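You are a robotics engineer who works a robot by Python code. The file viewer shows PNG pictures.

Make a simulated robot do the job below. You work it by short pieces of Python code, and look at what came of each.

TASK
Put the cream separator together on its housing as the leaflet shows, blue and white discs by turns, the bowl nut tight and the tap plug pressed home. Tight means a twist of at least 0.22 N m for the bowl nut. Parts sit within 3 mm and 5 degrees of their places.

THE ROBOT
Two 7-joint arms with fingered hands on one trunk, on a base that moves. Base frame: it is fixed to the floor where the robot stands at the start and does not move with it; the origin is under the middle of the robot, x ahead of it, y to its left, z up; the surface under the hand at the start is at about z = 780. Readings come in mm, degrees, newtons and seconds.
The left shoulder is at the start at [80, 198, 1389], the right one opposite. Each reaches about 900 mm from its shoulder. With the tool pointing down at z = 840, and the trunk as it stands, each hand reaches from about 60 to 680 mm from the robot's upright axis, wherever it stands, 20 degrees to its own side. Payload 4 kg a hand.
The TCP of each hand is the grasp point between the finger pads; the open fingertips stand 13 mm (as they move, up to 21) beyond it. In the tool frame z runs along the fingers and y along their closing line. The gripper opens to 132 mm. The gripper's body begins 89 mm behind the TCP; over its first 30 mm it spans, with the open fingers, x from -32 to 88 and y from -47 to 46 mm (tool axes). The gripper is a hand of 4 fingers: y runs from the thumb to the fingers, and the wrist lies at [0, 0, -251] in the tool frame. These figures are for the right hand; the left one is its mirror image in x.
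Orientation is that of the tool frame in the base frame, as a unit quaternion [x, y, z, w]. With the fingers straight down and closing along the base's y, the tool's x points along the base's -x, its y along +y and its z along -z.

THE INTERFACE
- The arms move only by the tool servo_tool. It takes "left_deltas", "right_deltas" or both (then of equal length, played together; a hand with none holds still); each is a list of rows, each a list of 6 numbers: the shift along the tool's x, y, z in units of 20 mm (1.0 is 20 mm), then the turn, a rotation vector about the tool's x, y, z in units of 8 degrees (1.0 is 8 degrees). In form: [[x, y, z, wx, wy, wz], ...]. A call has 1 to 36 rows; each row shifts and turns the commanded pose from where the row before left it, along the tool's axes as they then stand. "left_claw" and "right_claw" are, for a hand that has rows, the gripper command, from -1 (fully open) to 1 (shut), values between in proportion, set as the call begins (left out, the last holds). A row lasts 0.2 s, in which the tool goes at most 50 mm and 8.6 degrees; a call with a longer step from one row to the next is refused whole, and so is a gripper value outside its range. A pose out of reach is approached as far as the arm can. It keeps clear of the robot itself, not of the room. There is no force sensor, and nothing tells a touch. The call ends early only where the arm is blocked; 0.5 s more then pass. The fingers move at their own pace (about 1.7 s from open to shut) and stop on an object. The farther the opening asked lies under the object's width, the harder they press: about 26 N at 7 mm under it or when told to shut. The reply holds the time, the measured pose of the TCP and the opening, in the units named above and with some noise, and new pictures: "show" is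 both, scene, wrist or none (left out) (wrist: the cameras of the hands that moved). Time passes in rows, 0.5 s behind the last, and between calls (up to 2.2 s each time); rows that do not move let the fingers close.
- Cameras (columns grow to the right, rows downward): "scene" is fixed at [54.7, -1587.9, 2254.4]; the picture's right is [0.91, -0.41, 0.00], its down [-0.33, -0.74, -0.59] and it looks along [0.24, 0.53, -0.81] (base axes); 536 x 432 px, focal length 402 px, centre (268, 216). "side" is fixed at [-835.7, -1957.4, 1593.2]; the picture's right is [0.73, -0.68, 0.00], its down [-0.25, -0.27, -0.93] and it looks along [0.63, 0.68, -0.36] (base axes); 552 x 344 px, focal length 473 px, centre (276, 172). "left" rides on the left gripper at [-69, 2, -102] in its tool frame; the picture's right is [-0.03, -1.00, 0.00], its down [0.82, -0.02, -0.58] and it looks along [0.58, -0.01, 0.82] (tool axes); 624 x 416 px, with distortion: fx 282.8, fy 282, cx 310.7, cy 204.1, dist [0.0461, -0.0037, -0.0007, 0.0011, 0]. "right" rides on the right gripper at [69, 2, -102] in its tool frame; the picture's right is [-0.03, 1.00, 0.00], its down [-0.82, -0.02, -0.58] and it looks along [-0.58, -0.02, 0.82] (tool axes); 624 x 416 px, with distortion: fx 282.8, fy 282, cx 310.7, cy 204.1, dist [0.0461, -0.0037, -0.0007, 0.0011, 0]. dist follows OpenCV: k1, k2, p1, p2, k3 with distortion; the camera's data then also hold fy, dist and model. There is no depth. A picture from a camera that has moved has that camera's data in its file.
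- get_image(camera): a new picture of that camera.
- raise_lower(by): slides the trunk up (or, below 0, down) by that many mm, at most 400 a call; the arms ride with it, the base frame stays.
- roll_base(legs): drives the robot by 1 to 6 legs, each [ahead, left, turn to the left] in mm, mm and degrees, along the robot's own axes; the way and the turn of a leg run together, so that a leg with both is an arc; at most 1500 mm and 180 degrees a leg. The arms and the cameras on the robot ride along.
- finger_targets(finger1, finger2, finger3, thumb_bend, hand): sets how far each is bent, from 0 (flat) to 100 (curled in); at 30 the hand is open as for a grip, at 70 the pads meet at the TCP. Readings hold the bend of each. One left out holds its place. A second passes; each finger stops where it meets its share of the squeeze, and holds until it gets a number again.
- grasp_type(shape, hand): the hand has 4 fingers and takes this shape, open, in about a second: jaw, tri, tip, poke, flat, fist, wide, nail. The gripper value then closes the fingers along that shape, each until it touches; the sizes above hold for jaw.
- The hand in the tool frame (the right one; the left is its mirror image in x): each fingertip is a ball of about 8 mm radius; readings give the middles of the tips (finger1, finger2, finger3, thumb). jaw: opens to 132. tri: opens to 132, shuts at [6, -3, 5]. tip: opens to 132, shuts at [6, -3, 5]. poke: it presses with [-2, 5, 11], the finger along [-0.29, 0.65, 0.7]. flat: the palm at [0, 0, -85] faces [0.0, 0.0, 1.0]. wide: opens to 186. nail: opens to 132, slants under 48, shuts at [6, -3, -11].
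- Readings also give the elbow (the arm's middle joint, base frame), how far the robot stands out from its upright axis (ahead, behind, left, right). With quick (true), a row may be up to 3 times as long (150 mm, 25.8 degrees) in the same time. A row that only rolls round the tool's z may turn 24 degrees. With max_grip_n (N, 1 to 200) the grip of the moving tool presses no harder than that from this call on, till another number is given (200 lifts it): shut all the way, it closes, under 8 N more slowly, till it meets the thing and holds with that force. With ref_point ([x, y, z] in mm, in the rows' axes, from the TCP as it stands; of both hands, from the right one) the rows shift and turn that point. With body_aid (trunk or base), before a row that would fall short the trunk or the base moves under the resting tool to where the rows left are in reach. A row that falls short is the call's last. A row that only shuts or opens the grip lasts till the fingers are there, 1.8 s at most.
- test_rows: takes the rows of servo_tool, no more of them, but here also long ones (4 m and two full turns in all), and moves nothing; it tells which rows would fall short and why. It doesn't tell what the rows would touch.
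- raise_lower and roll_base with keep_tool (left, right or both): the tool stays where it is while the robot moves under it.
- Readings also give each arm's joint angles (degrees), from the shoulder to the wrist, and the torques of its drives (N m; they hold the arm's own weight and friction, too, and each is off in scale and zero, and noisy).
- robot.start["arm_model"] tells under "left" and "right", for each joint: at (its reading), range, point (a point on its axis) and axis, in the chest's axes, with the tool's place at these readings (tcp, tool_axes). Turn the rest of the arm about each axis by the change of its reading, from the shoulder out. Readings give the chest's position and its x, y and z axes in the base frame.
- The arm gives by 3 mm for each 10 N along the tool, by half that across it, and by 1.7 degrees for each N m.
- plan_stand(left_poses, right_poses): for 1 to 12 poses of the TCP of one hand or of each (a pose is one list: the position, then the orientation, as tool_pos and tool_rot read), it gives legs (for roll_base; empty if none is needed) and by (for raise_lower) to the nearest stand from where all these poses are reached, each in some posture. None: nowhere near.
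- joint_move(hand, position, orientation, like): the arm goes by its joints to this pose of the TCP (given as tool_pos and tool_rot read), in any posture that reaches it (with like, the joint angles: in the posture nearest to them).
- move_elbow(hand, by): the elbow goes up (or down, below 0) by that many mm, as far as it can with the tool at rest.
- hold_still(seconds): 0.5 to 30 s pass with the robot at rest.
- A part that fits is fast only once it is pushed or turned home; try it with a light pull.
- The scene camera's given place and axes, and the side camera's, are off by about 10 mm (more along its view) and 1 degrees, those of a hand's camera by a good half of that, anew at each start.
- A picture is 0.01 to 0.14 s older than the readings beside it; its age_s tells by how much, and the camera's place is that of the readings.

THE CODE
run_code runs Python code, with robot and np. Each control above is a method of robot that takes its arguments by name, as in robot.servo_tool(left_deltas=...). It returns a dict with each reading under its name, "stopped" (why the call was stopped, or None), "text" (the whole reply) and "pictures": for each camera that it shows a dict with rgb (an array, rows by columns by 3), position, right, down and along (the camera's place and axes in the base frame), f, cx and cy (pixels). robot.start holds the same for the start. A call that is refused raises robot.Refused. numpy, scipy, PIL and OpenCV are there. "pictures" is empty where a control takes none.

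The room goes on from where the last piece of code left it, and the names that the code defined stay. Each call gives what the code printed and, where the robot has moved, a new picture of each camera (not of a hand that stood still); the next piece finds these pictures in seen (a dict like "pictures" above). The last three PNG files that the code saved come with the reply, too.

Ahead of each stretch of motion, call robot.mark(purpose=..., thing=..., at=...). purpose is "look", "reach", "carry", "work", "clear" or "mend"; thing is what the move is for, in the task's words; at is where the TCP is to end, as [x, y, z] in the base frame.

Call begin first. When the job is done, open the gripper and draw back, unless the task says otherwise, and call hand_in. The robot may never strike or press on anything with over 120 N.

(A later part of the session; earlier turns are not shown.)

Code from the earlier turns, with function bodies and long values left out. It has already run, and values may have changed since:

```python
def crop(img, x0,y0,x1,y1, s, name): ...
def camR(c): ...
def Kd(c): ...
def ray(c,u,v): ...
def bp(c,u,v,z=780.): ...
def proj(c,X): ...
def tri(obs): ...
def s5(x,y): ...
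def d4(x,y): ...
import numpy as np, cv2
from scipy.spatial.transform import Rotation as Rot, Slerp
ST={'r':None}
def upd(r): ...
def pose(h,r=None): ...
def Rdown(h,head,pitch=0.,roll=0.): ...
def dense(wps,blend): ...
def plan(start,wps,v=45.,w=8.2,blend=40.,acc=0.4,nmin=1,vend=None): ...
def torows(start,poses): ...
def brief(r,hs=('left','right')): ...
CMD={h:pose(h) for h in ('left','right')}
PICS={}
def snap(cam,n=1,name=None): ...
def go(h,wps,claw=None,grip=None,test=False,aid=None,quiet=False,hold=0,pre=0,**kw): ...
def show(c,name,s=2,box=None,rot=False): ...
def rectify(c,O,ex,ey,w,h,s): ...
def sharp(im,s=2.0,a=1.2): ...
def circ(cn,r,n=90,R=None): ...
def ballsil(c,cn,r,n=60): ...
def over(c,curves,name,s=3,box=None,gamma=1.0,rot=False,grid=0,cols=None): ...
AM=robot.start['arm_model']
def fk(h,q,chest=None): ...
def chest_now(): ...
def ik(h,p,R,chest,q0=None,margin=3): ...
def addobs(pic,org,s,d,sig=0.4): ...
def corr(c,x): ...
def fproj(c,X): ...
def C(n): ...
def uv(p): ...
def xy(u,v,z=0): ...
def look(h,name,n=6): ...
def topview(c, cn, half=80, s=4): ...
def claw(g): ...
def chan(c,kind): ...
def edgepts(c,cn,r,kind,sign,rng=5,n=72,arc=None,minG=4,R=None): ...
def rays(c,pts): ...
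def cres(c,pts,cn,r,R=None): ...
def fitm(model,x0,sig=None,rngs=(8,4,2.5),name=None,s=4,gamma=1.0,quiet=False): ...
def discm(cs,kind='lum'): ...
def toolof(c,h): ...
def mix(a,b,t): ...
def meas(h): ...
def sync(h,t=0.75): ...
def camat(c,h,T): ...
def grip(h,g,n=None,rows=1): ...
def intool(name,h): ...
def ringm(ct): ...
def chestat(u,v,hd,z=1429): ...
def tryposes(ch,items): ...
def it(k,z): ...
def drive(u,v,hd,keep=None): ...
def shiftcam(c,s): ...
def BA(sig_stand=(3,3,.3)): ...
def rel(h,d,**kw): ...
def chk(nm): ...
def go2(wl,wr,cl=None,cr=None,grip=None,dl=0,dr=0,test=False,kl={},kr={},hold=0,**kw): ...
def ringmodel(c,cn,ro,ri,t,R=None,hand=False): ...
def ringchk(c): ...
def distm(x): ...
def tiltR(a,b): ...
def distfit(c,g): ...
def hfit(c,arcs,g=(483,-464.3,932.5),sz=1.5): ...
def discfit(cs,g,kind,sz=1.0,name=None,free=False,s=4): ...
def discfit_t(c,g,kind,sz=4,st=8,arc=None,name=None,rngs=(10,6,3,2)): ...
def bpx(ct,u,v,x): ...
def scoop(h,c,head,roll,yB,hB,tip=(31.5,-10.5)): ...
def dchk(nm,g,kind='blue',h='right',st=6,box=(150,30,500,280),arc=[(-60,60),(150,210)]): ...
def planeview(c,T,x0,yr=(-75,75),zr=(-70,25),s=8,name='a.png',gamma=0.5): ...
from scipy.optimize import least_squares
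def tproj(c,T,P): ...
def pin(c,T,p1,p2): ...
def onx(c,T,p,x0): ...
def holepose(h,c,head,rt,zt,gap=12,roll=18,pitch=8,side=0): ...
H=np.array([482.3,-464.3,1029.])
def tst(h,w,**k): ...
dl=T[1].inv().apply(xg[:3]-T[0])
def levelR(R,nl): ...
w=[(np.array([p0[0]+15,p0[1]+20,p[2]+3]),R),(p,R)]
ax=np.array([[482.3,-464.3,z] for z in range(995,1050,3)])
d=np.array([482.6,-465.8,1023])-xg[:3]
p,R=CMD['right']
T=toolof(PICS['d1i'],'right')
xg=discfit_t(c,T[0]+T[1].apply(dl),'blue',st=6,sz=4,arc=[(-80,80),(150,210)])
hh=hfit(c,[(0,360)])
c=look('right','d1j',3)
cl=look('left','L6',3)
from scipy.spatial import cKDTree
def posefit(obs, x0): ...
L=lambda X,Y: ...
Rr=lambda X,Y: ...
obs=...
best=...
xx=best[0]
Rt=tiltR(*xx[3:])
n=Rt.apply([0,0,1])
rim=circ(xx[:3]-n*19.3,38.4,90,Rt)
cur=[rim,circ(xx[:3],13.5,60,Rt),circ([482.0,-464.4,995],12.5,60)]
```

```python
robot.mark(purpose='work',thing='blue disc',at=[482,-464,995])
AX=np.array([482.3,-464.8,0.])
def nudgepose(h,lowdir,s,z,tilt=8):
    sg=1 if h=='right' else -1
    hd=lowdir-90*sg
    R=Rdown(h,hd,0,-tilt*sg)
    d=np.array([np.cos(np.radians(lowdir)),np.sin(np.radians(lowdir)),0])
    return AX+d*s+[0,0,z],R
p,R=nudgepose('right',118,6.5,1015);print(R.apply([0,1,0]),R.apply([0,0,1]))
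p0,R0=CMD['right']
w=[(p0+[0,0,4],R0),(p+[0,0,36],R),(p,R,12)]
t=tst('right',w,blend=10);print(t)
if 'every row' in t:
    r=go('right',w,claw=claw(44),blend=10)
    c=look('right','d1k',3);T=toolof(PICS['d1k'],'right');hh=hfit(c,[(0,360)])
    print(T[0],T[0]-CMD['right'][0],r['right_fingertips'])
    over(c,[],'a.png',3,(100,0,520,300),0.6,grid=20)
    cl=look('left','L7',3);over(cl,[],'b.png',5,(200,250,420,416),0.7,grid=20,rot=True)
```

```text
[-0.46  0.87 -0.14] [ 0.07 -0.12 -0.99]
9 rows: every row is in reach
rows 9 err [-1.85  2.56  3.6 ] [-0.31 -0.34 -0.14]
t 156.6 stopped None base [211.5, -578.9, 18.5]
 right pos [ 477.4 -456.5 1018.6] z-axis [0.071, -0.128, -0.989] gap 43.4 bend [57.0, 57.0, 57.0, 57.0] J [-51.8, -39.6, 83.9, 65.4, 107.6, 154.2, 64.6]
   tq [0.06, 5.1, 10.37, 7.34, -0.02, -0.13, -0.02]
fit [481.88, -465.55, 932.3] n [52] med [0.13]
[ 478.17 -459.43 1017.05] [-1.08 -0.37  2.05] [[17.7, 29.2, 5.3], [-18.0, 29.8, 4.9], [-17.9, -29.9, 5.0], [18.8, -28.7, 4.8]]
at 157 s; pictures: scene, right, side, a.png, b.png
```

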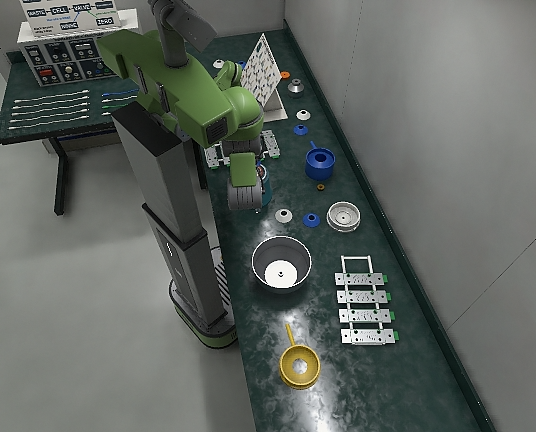

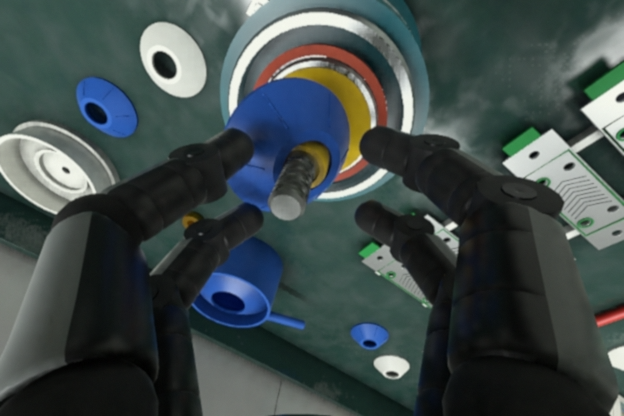

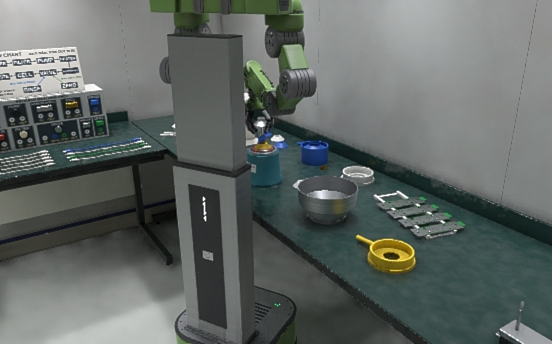

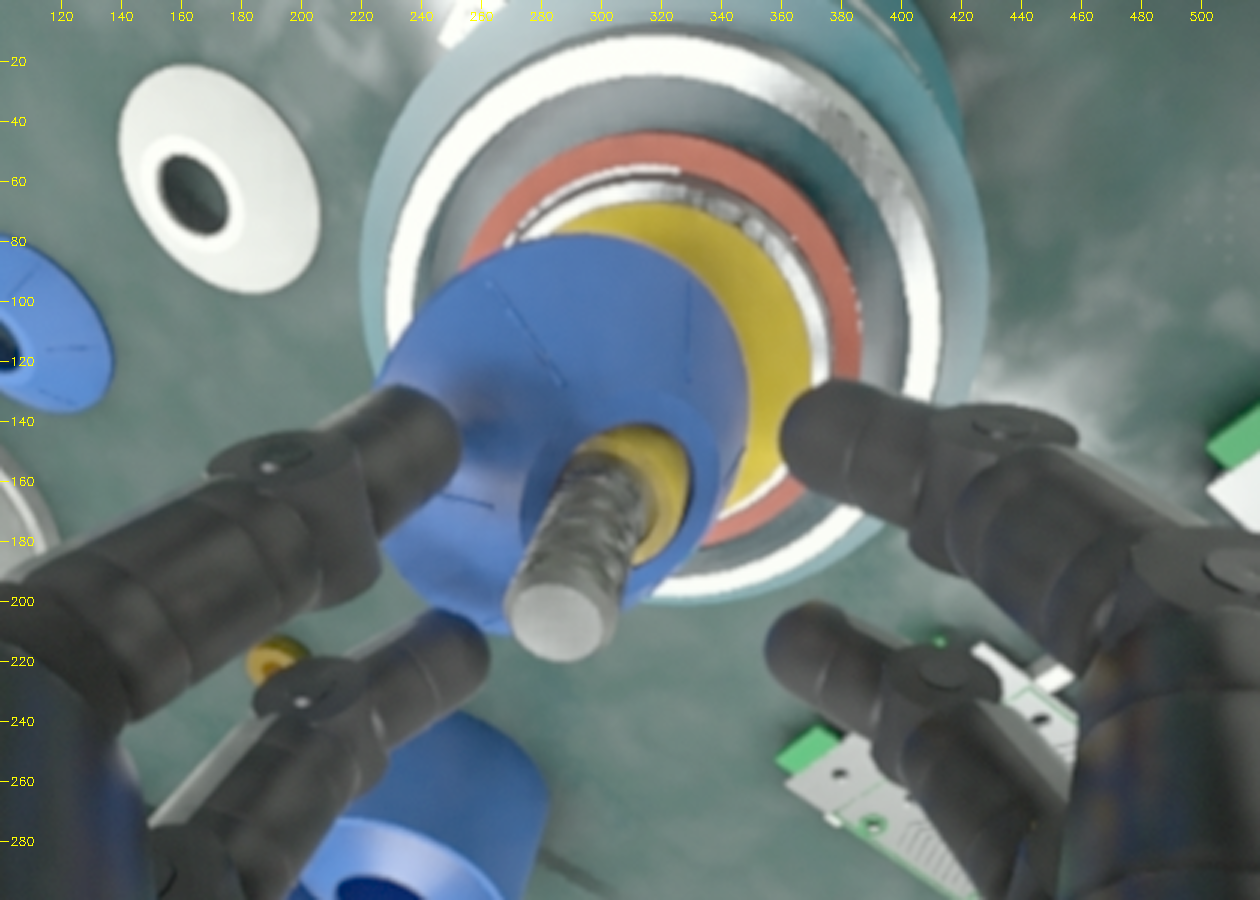

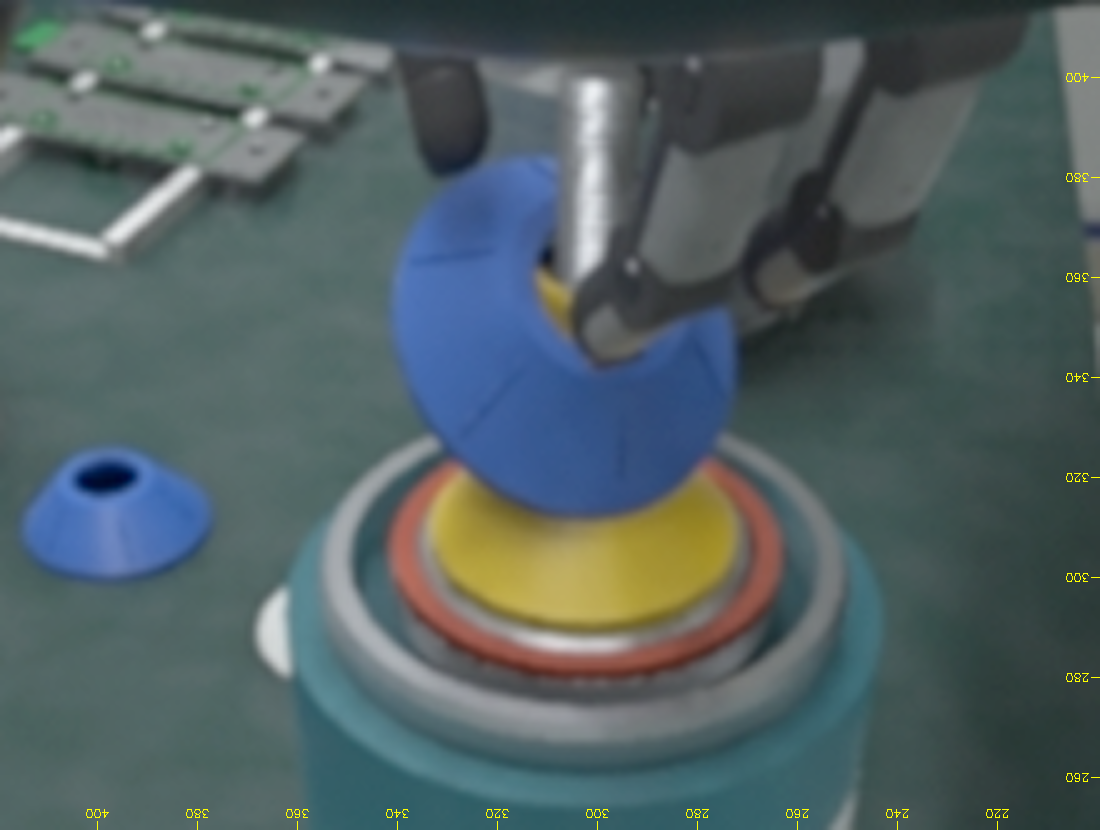

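```python
off=T[0]-CMD['right'][0]+np.array([0.4,0.7,0])
p1,R=nudgepose('right',118,6.5,1005);p2,R=nudgepose('right',118,4.0,997.5)
r=go('right',[(p1-off,R,5),(p2-off,R,3)],blend=3)
c=look('right','d1l',3);T=toolof(PICS['d1l'],'right');hh=hfit(c,[(0,360)])
print(T[0],T[0]-CMD['right'][0],r['right_fingertips'])
over(c,[],'a.png',3,(100,0,520,300),0.6,grid=20)
cl=look('left','L8',3);over(cl,[],'b.png',5,(200,250,420,416),0.7,grid=20,rot=True)
```

```text
rows 6 err [-1.2   1.1   3.75] [-0.43 -0.27 -0.4 ]
t 158.3 stopped None base [211.5, -578.9, 18.5]
 right pos [ 479.9 -460.5  999.2] z-axis [0.069, -0.131, -0.989] gap 43.4 bend [57.0, 57.0, 57.0, 57.0] J [-51.4, -37.9, 78.0, 68.4, 110.5, 150.9, 67.1]
   tq [-1.36, 6.14, 9.54, 6.77, 0.06, -0.19, -0.01]
fit [480.72, -464.81, 931.67] n [60] med [0.09]
[ 478.84 -461.04  997.12] [-2.26  0.56  1.67] [[17.7, 29.2, 5.3], [-18.0, 29.8, 4.9], [-17.9, -29.9, 5.0], [18.8, -28.7, 4.8]]
at 158 s; pictures: scene, right, side, a.png, b.png
```

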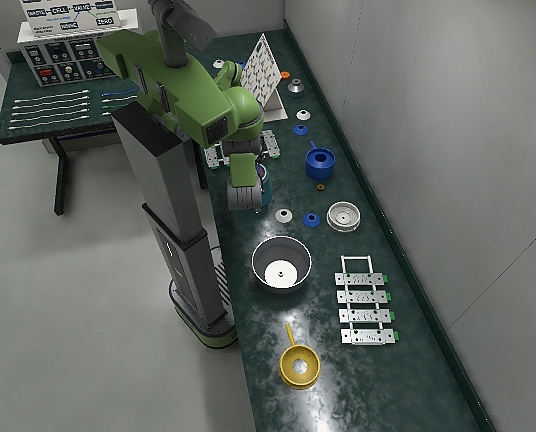

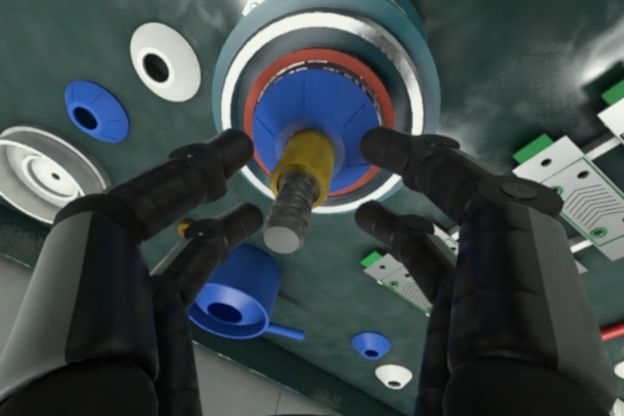

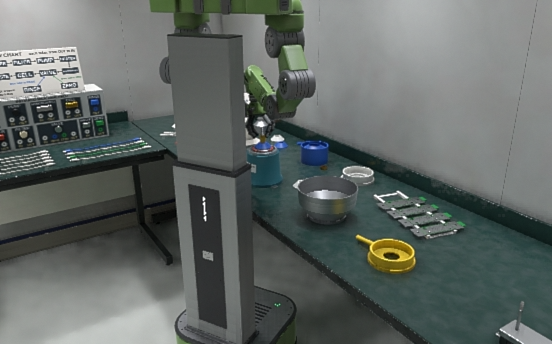

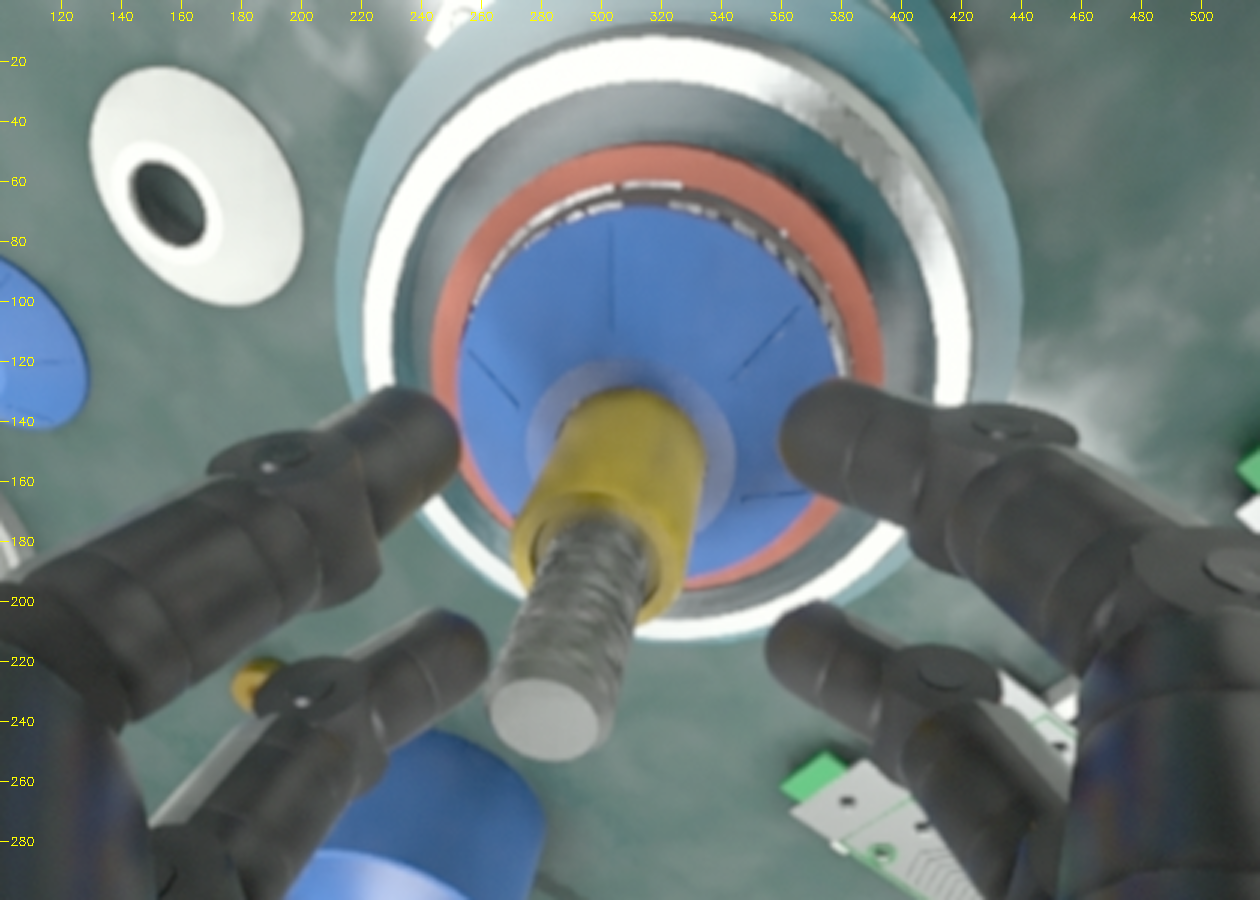

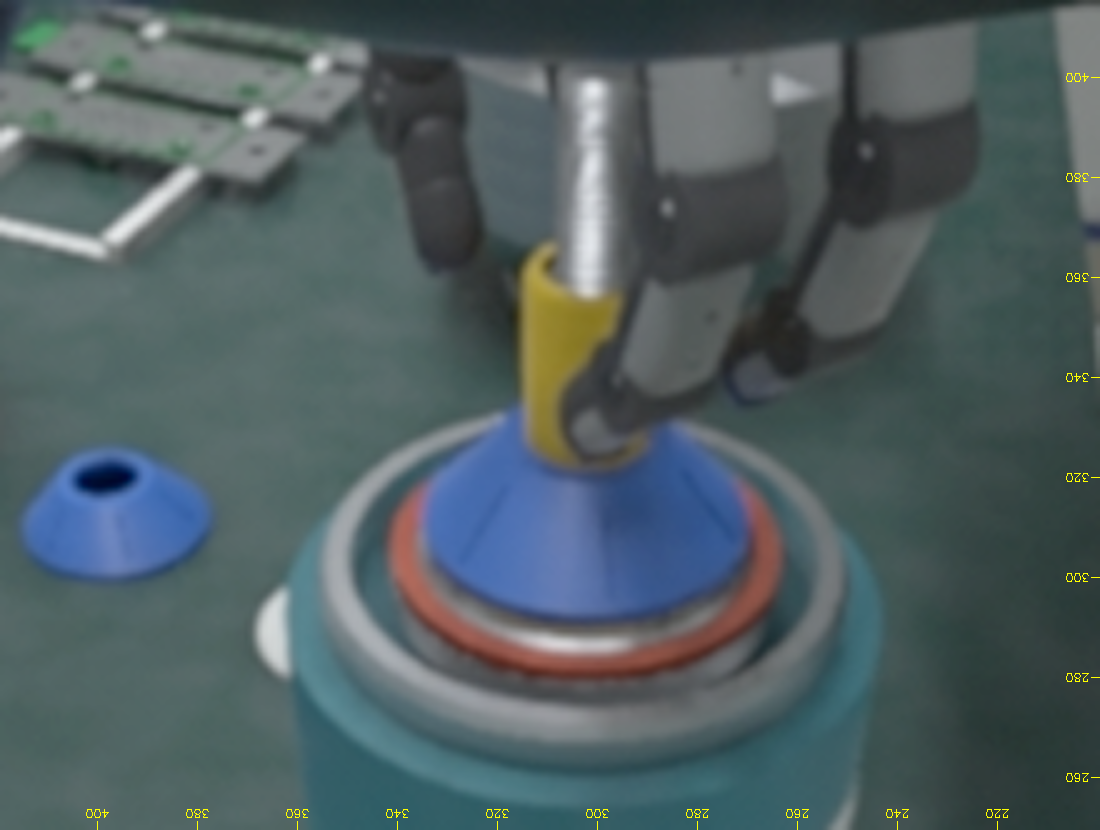

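```python
xs=discfit_t(c,[hh[0],hh[1],941],'blue',st=3,sz=3,arc=[(0,360)])
STK=[xs[2]-hh[2]+932.4];print(STK,xs[:2]-hh[:2])
w1=discfit_t(c,[556.5,-636.2,780],'lum',st=0.5,sz=0.5,arc=[(0,360)])
b2=discfit_t(c,[657.5,-709.5,780],'blue',st=0.5,sz=0.5,arc=[(0,360)])
p0,R0=CMD['right']
for hd in (0,10,25):
    p,R=holepose('right',w1[:3],hd,-2,33)
    p2,R2=holepose('right',H-[0,0,5],10,8,18,gap=0,roll=22,pitch=7)
    w=[(p0+[0,0,62],R0),(np.array([p[0],p[1]+15,1020]),R),(p+[0,0,40],R),(p,R),(p-[0,0,18],R),(p+[-10,20,245],R2),(p2,R2)]
    print(hd,tst('right',w))
```

```text
fit [481.78, -465.13, 938.96, 0.06, -0.99] n [54, 36] med [0.14, 0.19]
[np.float64(939.6978514666075)] [ 1.06 -0.32]
fit [556.48, -636.5, 779.7, -0.17, -0.13] n [72, 36] med [0.06, 0.05]
fit [657.88, -708.95, 780.09, -0.16, -0.27] n [72, 36] med [0.16, 0.17]
0 22 rows: right hand would fall short: row 11 (row 11: joint 5 at its end (1 is at the shoulder); short by 29.0 mm and 0.0 degrees; another posture of the arm reaches the 
10 21 rows: right hand would fall short: row 10 (row 10: joint 5 at its end (1 is at the shoulder); short by 11.0 mm and 0.0 degrees; another posture of the arm reaches the 
25 21 rows: every row is in reach
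at 158 s; pictures: scene, side
```

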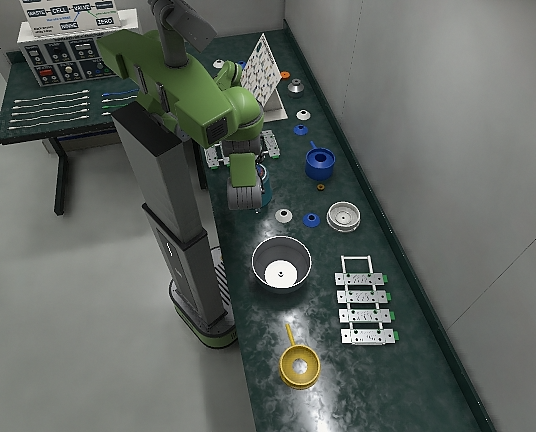

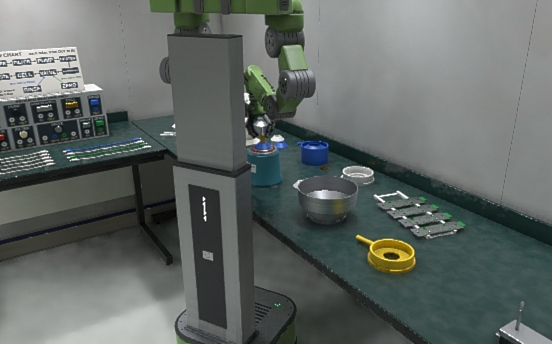

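```python
HD=28
p,R=holepose('right',w1[:3]+[0,0,0.4],HD,-2,31)
robot.mark(purpose='reach',thing='white disc',at=[float(a) for a in p-[0,0,16]])
w=[(p0+[0,0,62],R0,30),(np.array([p[0]-5,p[1]+15,1010]),R),(p+[0,0,30],R),(p,R,14)]
t=tst('right',w);print(t)
if 'every row' in t:
    r=go('right',w,claw=claw(12))
    x=dchk('w1a',w1[:3],'lum',st=2,arc=[(-80,80),(150,210)],box=(130,0,480,250))
```

```text
12 rows: every row is in reach
rows 12 err [-1.09  0.75  4.91] [-0.38 -0.37 -0.44]
t 161.1 stopped None base [211.5, -578.9, 18.5]
 right pos [ 565.5 -619.3  827.5] z-axis [-0.02, 0.329, -0.944] gap 11.9 bend [66.0, 66.0, 66.0, 67.0] J [8.7, -35.8, 30.4, 95.9, 165.1, 107.1, 36.5]
   tq [-0.79, 0.66, 6.15, 7.57, 0.3, 0.02, 0.01]
fit [558.38, -635.83, 779.47, 0.43, -0.65] n [38, 34] med [0.12, 0.33]
tips radial [23.91 39.11 33.95  4.53] height [42.37 47.98 39.54 33.72] TCP [ 567.15 -621.84  825.41]
at 161 s; pictures: scene, right, side, a.png
```

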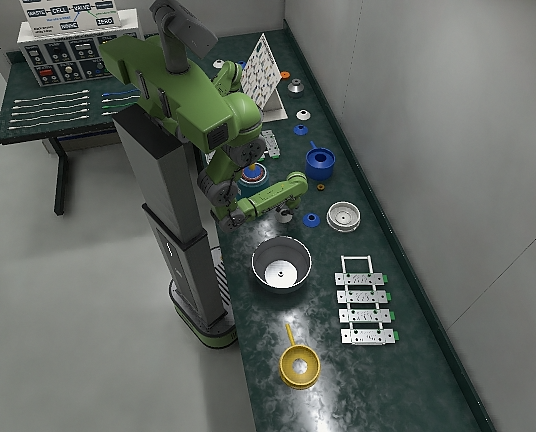

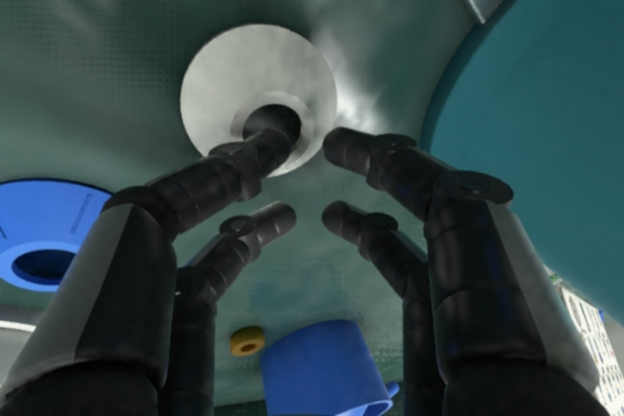

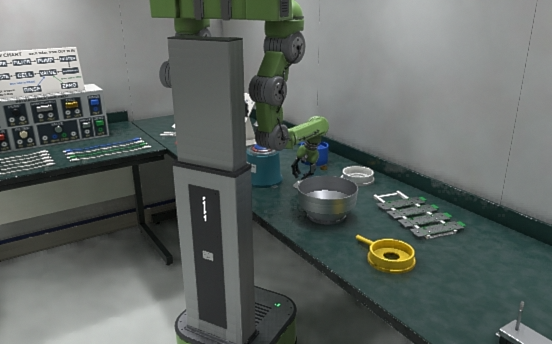

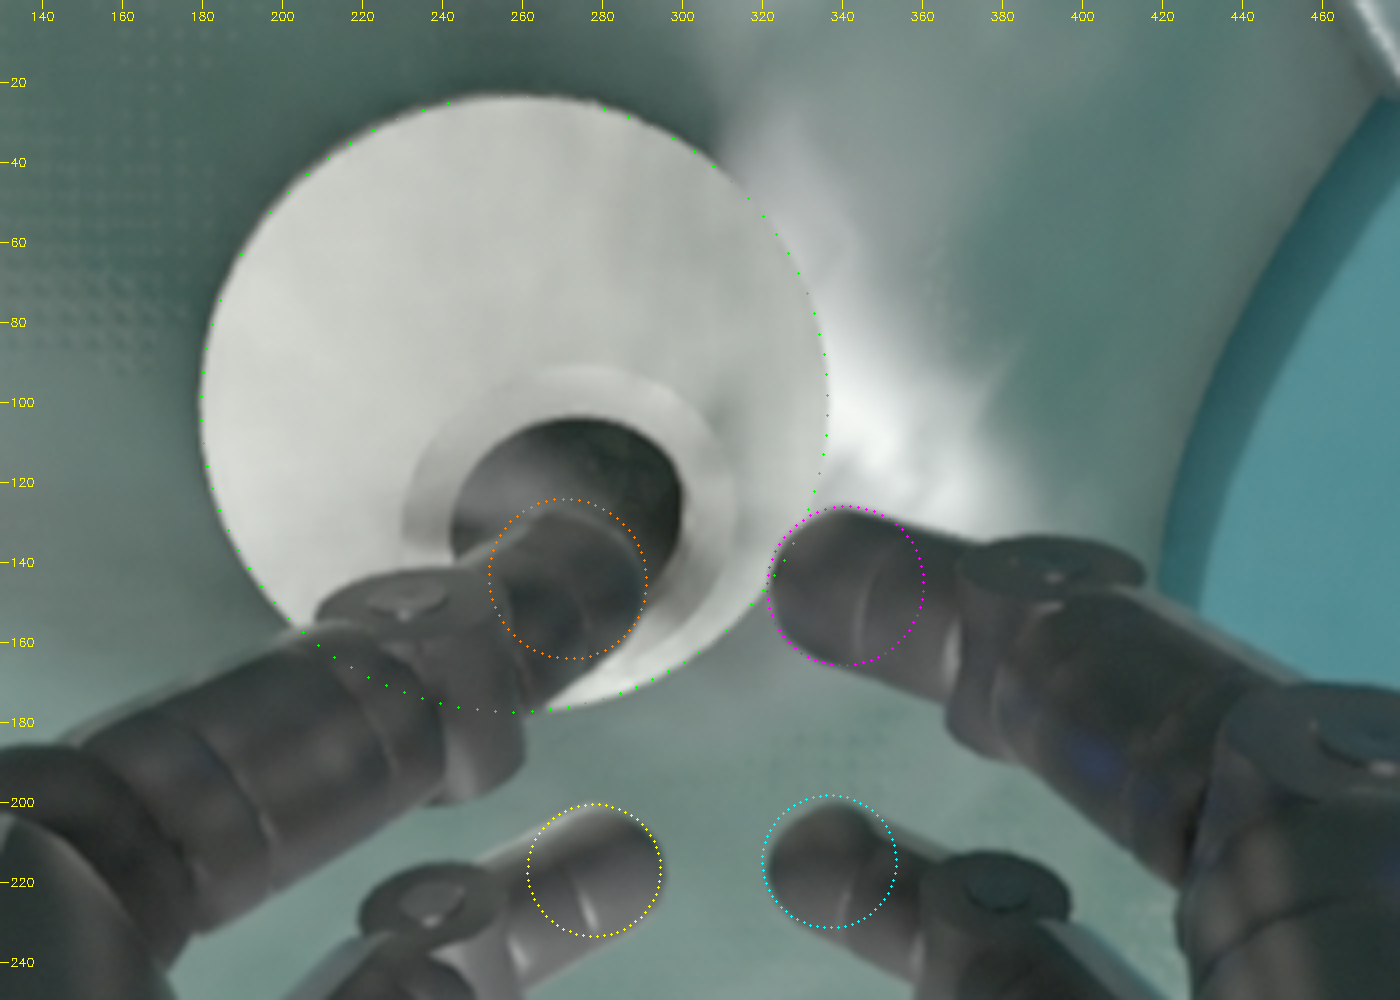

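```python
ARC={'right':[(-80,80),(150,210)],'left':[(-80,80),(150,210)]}
def tiprel(h,nm,x):
    T=toolof(PICS[nm],h);sg=1 if h=='right' else -1
    tp=T[0]+T[1].apply(ST['r'][h+'_fingertips'][3]);d=T[1].apply([0,1,0]);d[2]=0;d/=np.linalg.norm(d)
    v=tp-x[:3];return np.array([v@d,v@np.cross([0,0,1],d),v[2]])
def pickdisc(h,nm,x,head,kind):
    T=toolof(PICS[nm],h);off=T[0]-CMD[h][0];cd=x[:3].copy()
    p1,R=holepose(h,cd,head,1.0,23);p2,R=holepose(h,cd,head,4,15)
    r=go(h,[(p1-off,R,6),(p2-off,R,4)],blend=4,quiet=True)
    c=look(h,nm+'2',2);x=discfit_t(c,cd,kind,st=2,sz=3,arc=ARC[h]);q=tiprel(h,nm+'2',x);print('thumb r,side,z',q)
    if not(0<q[0]<7 and abs(q[1])<4.5 and 12<q[2]<17.5):
        over(c,[circ(x[:3],38.4,90)],'a.png',4,(130,0,480,250),0.6,grid=20);return None
    p,R=CMD[h];T=toolof(PICS[nm+'2'],h);dl=T[1].inv().apply(x[:3]-T[0])
    r=grip(h,0,12,4)
    return dl
def carrydisc(h,nm,dl,kind,head,via=None,aid=None):
    sg=1 if h=='right' else -1
    p0,R0=CMD[h]
    R=Rdown(h,head,7,22*sg)
    p=AX+[0,0,1042]-R.apply([18.5*sg,-22.4,17.5])
    w=[(p0+[0,0,10],R0,6),(np.array([p0[0]*.88+p[0]*.12,p0[1]*.88+p[1]*.12,p[2]+3]),R,38),(p,R,38)]
    t=tst(h,w,blend=50);print(t)
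    if 'every row' not in t: return
    robot.mark(purpose='carry',thing=('blue' if kind=='blue' else 'white')+' disc',at=[float(a) for a in p-[0,0,19]])
    r=go(h,w,blend=50)
    return overdisc(h,nm,kind)
def overdisc(h,nm,kind):
    sg=1 if h=='right' else -1
    c=look(h,nm,3);T=toolof(PICS[nm],h)
    xg=discfit_t(c,T[0]+T[1].apply([18.5*sg,-22.4,17.5]),kind,st=6,sz=4,arc=ARC[h]);hh=hfit(c,[(0,360)])
    print('in hand',T[1].inv().apply(xg[:3]-T[0]),'rel',xg[:3]-hh+[0,0,932.4])
    over(c,[circ(xg[:3],38.4,90,tiltR(*xg[3:])),circ(hh,55.5,90)],'a.png',3,(100,0,520,260),0.6,grid=20)
    return xg,hh
dl=pickdisc('right','w1a',x,HD,'lum');print(dl)
if dl is not None: res=carrydisc('right','w1c',dl,'lum',HD)
```

```text
fit [557.93, -634.71, 780.04, -0.24, -0.96] n [40, 29] med [0.17, 0.18]
thumb r,side,z [ 3.31  1.59 15.68]
t 166.5 stopped None base [211.5, -578.9, 18.5]
 right pos [ 564.5 -613.9  809.7] z-axis [-0.024, 0.32, -0.947] gap 0.3 bend [70.0, 71.0, 71.0, 71.0] J [6.5, -27.0, 14.8, 102.3, 165.0, 106.1, 39.1]
   tq [-0.28, 1.53, 4.8, 6.64, 0.24, 0.02, -0.06]
   tips [[17.8, 8.9, 5.0], [-17.6, 4.2, 3.7], [-17.9, -5.0, 3.7], [17.8, -7.0, 5.3]]
[ 19.28 -21.73  19.82]
14 rows: every row is in reach
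rows 14 err [0.21 5.14 2.71] [-0.98 -0.06 -0.3 ]
t 169.8 stopped None base [211.5, -578.9, 18.5]
 right pos [ 489.4 -439.9 1071.4] z-axis [-0.073, 0.368, -0.927] gap 0.0 bend [72.0, 71.0, 71.0, 71.0] J [-34.0, -35.5, 60.2, 105.2, 135.6, 150.5, 60.9]
   tq [-0.73, 4.68, 8.15, 6.8, 0.31, -0.06, -0.01]
fit [484.27, -460.04, 1046.04, -0.24, -9.88] n [14, 21] med [1.34, 0.62]
fit [480.18, -465.07, 930.84] n [47] med [0.05]
in hand [ 15.28 -22.51  15.27] rel [   4.09    5.02 1047.6 ]
at 171 s; pictures: scene, right, side, a.png
```

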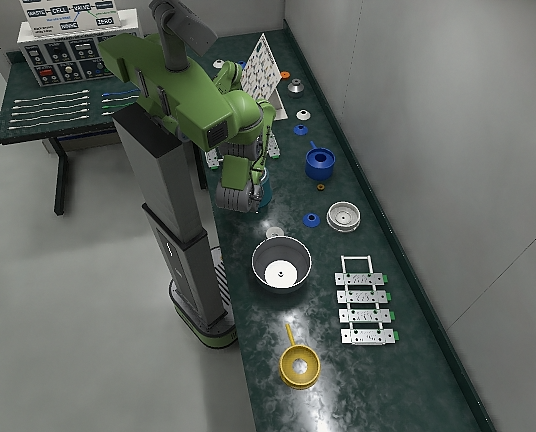

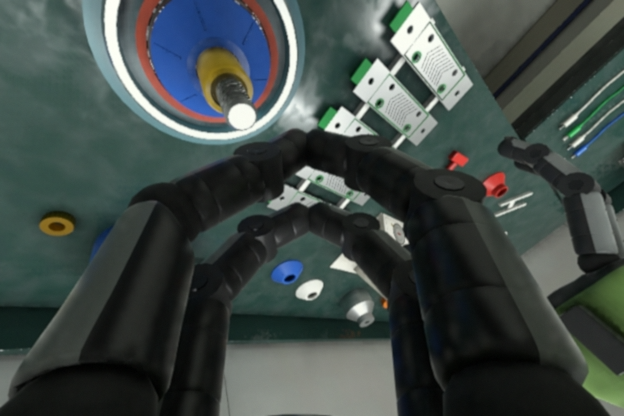

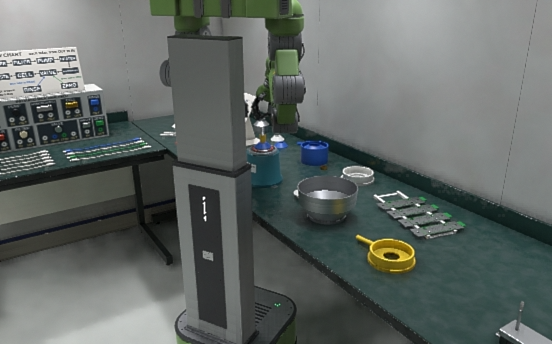

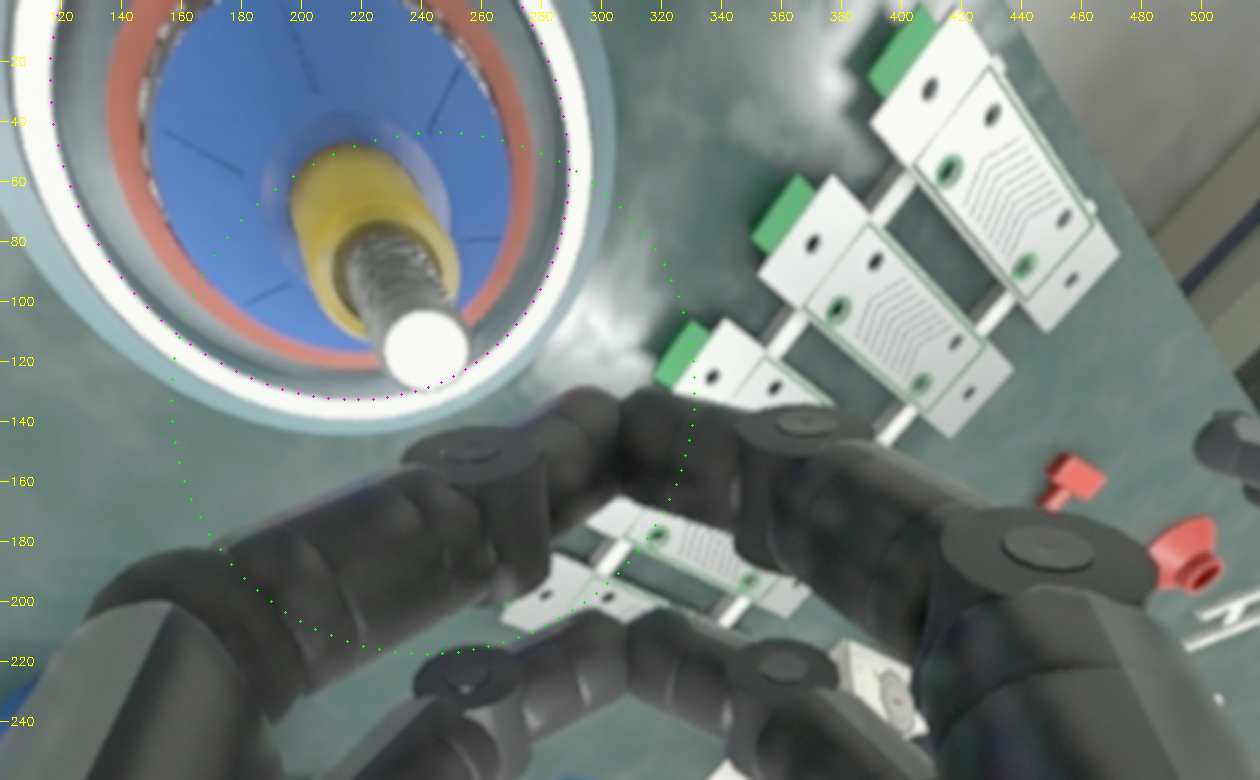

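```python
cs=look('scene','sc3',6);cs2=look('side','sd3',6);cl=look('left','L9',3)
over(cs,[],'a.png',10,(235,195,335,285),0.8,grid=10)
over(cs2,[],'b.png',10,(260,160,370,235),0.8,grid=10)
over(cl,[],'c.png',5,(200,250,420,416),0.7,grid=20,rot=True)
print(bp(cs,274,233,785))
```

```text
[ 478.42 -709.22  785.  ]
at 171 s; pictures: a.png, b.png, c.png
```

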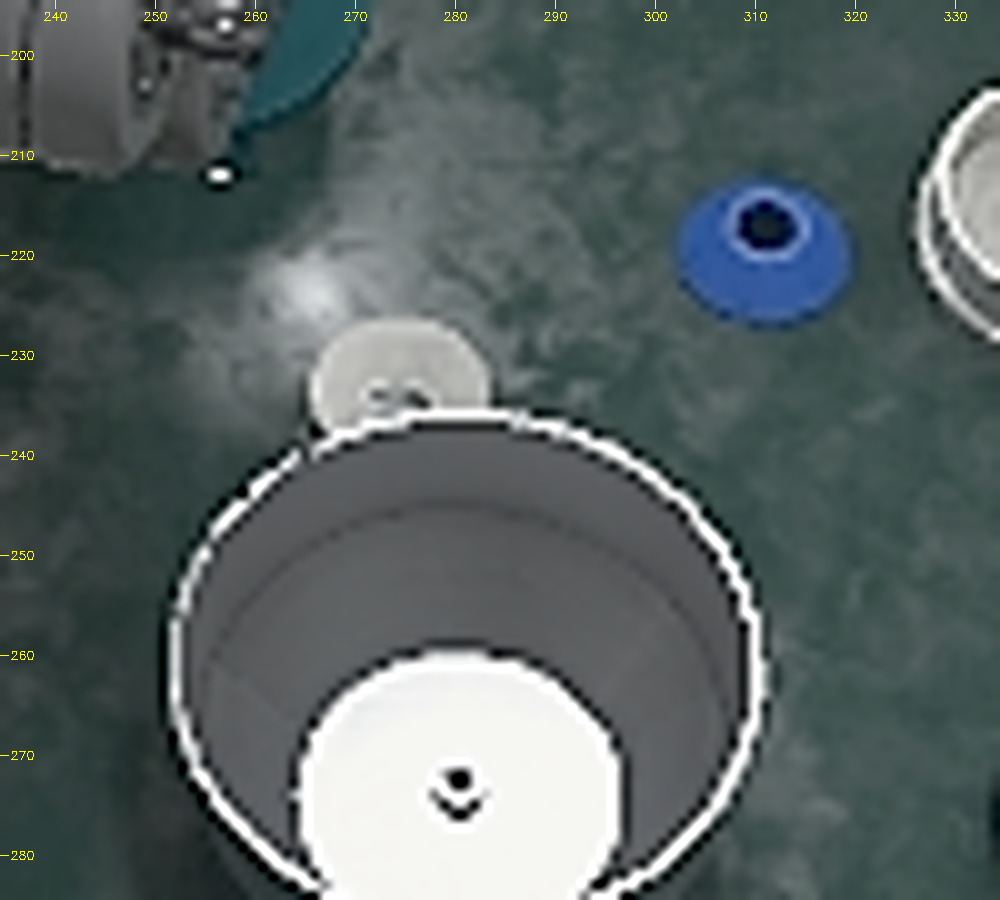

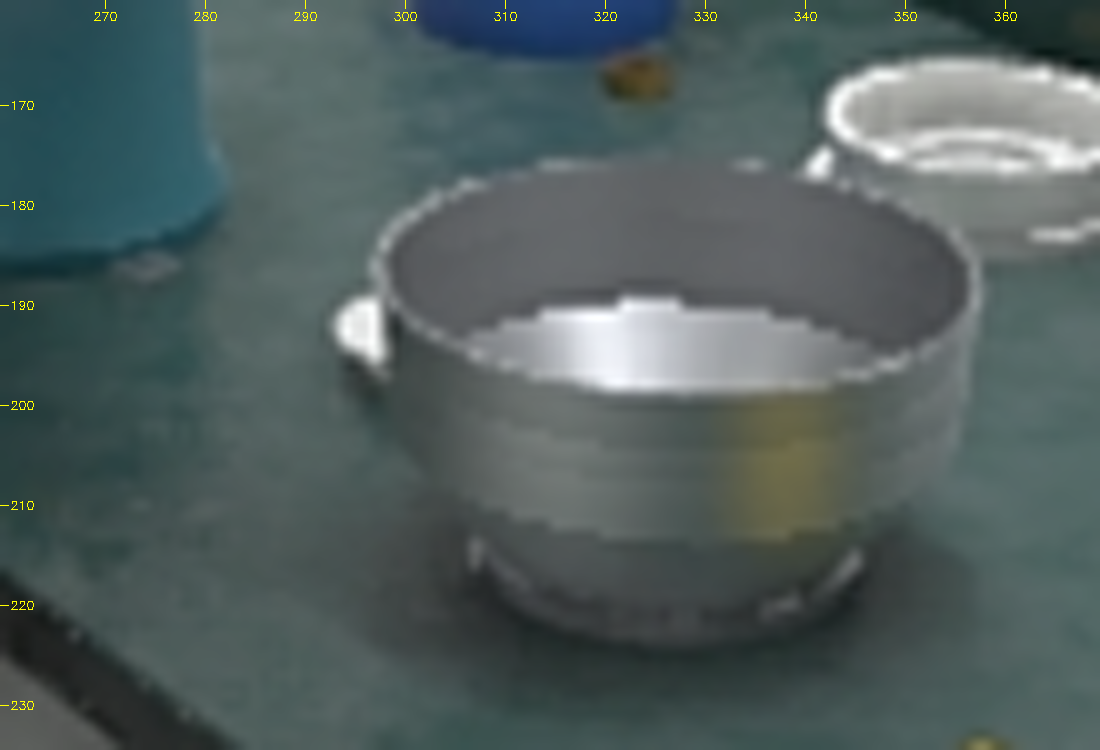

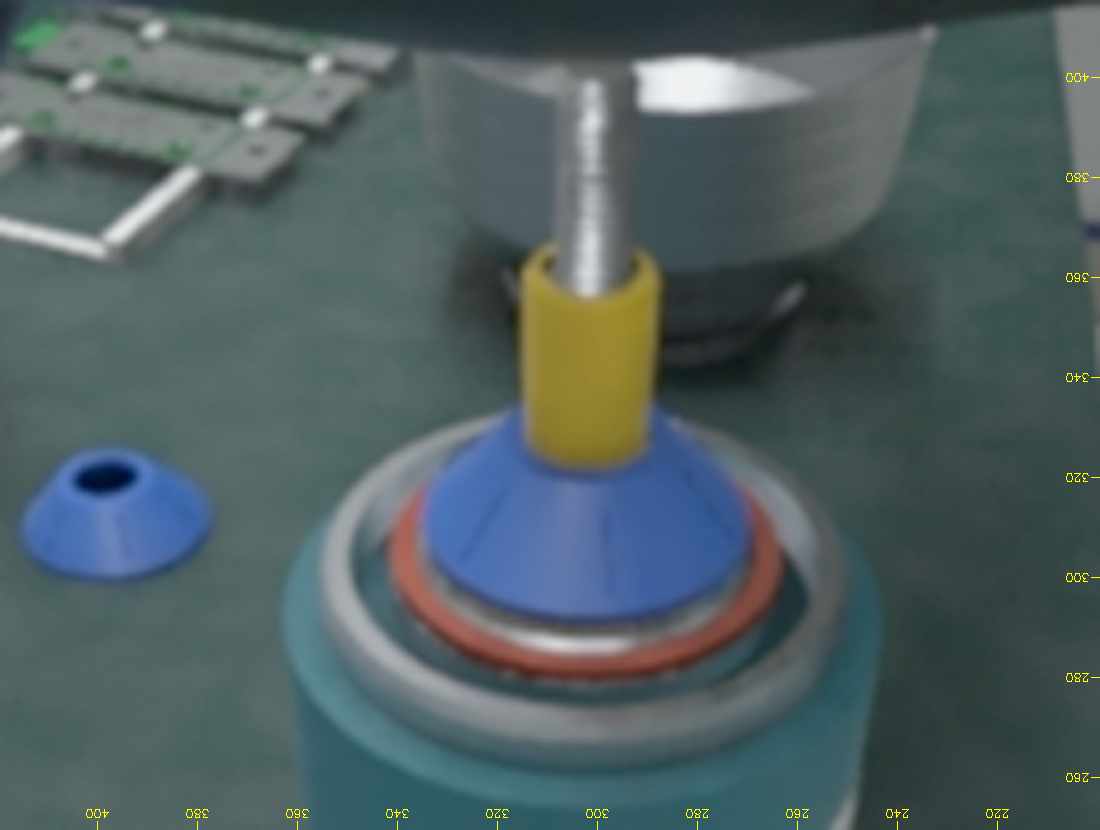

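```python
wd=bp(cs,274.6,233.3,799);print(wd)
r=ST['r'];ch=(np.array(r['chest position']),r['robot x, y, heading'][2]);print(ch,r['left_joint angles'],r['right_joint angles'],AM['left']['range'])
def Raxis(h,a,cam):
    """tool z along a, camera side toward cam"""
    z=np.array(a,float);z/=np.linalg.norm(z);xx=np.array(cam,float);xx-=z*(xx@z);xx/=np.linalg.norm(xx)
    if h=='left': xx=-xx
    return Rot.from_matrix(np.stack([xx,np.cross(z,xx),z],1))
def dirv(az,el=0): return np.array([np.cos(np.radians(az))*np.cos(np.radians(el)),np.sin(np.radians(az))*np.cos(np.radians(el)),np.sin(np.radians(el))])
def ikpath(h,wps,ch,q0=None,start=None,n=8):
    q=np.array(ST['r'][h+'_joint angles'] if q0 is None else q0,float);cur=start or CMD[h];worst=0;mm=999
    lo,hi=np.array(AM[h]['range']).T
    for wp in wps:
        for t in np.linspace(0,1,n+1)[1:]:
            p,R=mix(cur,wp[:2],t);q,ep,er=ik(h,p,R,ch,q);worst=max(worst,ep+3*er);mm=min(mm,np.min(np.minimum(q-lo,hi-q)))
        cur=wp[:2]
    return q,worst,mm
Rp=Rdown('right',-95)
qp,e,m=ikpath('right',[(wd+[0,0,250],Rp),(wd,Rp)],ch);print('pick',qp.round(),e,m)
for P in ([560,-470,1150],[640,-440,1100],[640,-520,1050]):
  for az,el in ((108,0),(108,30),(90,0),(90,30),(70,20)):
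    a=dirv(az,el);P=np.array(P,float)
    Rr_=Raxis('right',a,[0,0,1])
    q,e,m=ikpath('right',[(wd+[0,0,200],Rp),(P,Rr_)],ch,qp,(wd,Rp),n=6)
    s='%s az%d el%d R e%.0f m%.0f %s'%(P,az,el,e,m,q.round().astype(int).tolist())
    for sgn in (1,-1):
        Rl_=Raxis('left',-a,dirv(az+90*sgn))
        q,e,m=ikpath('left',[(P,Rl_)],ch,n=8);s+=' | L%+d e%.0f m%.0f %s'%(sgn,e,m,q.round().astype(int).tolist())
    print(s)
```

```text
[ 476.1  -720.09  799.  ]
(array([ 209. , -579.6, 1410.8]), 18.5) [6.5, -48.9, 90.4, 71.3, 119.7, 148.0, -89.7] [-34.0, -35.5, 60.2, 105.2, 135.6, 150.5, 60.9] [[-107.0, 107.0], [-66.0, 124.0], [-26.0, 95.0], [2.0, 147.0], [-164.0, 164.0], [-164.0, 164.0], [-172.0, 172.0]]
pick [  9. -47.  20. 108. 150.  98. 164.] 20.7244124227944 3.000000000000007
[ 560. -470. 1150.] az108 el0 R e155 m3 [1, -43, 92, 70, 161, 161, 128] | L+1 e153 m3 [-9, 6, 1, 144, 161, 161, 73] | L-1 e153 m3 [-9, 6, 1, 144, 161, 161, -107]
[ 560. -470. 1150.] az108 el30 R e268 m3 [3, -39, 92, 57, 161, 161, 114] | L+1 e59 m3 [-6, -16, 41, 115, 161, 161, 61] | L-1 e50 m3 [-6, -16, 41, 115, 161, 161, -119]
[ 560. -470. 1150.] az90 el0 R e151 m3 [-3, -1, 11, 144, 161, 161, 169] | L+1 e179 m3 [-3, -7, 92, 5, 161, 161, 5] | L-1 e178 m3 [-4, -6, 92, 5, 161, 161, -169]
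[ 560. -470. 1150.] az90 el30 R e256 m3 [-3, -1, 15, 144, 161, 161, 169] | L+1 e81 m3 [-5, -35, 92, 59, 161, 161, 30] | L-1 e49 m3 [-5, -35, 92, 59, 161, 161, -150]
[ 560. -470. 1150.] az70 el20 R e239 m3 [2, -6, 20, 144, 161, 161, 169] | L+1 e100 m3 [-8, -5, 92, 5, 161, 161, 2] | L-1 e106 m3 [-10, -3, 92, 5, 161, 161, -169]
[ 640. -440. 1100.] az108 el0 R e142 m3 [-2, 22, -12, 125, 161, 161, 145] | L+1 e177 m3 [4, 0, 85, 5, 161, 161, 8] | L-1 e142 m3 [-4, 22, -12, 124, 161, 161, -125]
[ 640. -440. 1100.] az108 el30 R e269 m3 [6, 7, 71, 5, 161, 161, 82] | L+1 e48 m3 [-4, 22, -12, 123, 161, 161, 54] | L-1 e48 m3 [-4, 23, -12, 123, 161, 161, -126]
[ 640. -440. 1100.] az90 el0 R e174 m3 [0, 19, -12, 136, 161, 161, 159] | L+1 e137 m3 [0, 9, 73, 5, 161, 161, 1] | L-1 e131 m3 [-1, 6, 78, 5, 161, 161, -169]
[ 640. -440. 1100.] az90 el30 R e281 m3 [0, 19, -12, 141, 161, 161, 164] | L+1 e46 m3 [-2, -5, 74, 35, 161, 161, 19] | L-1 e44 m3 [-2, -5, 74, 35, 161, 161, -161]
[ 640. -440. 1100.] az70 el20 R e266 m3 [1, 14, -7, 144, 161, 155, 169] | L+1 e53 m3 [-4, 13, 70, 5, 161, 161, -3] | L-1 e62 m3 [-5, 9, 76, 7, 161, 161, -169]
[ 640. -520. 1050.] az108 el0 R e147 m3 [19, -13, 87, 5, 161, 161, 84] | L+1 e178 m3 [-12, 23, -12, 116, 161, 161, 50] | L-1 e178 m3 [-12, 23, -12, 116, 161, 161, -130]
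[ 640. -520. 1050.] az108 el30 R e248 m3 [19, -1, 68, 5, 161, 161, 71] | L+1 e87 m3 [-14, 22, -12, 118, 161, 156, 60] | L-1 e87 m3 [-14, 22, -12, 118, 161, 156, -120]
[ 640. -520. 1050.] az90 el0 R e156 m3 [13, 10, -12, 131, 161, 161, 141] | L+1 e160 m3 [-7, 75, -23, 5, 161, 161, -25] | L-1 e152 m3 [-13, 36, -23, 100, 161, 161, -150]
[ 640. -520. 1050.] az90 el30 R e286 m3 [30, -25, 92, 5, 161, 161, 71] | L+1 e53 m3 [-14, 27, -12, 104, 161, 161, 38] | L-1 e53 m3 [-14, 27, -12, 104, 161, 161, -142]
[ 640. -520. 1050.] az70 el20 R e262 m3 [16, 7, -12, 144, 161, 161, 156] | L+1 e56 m3 [-13, 26, 49, 5, 161, 161, -5] | L-1 e55 m3 [-14, 14, 51, 28, 161, 161, -169]
at 171 s; pictures: none, as the robot has not moved
```

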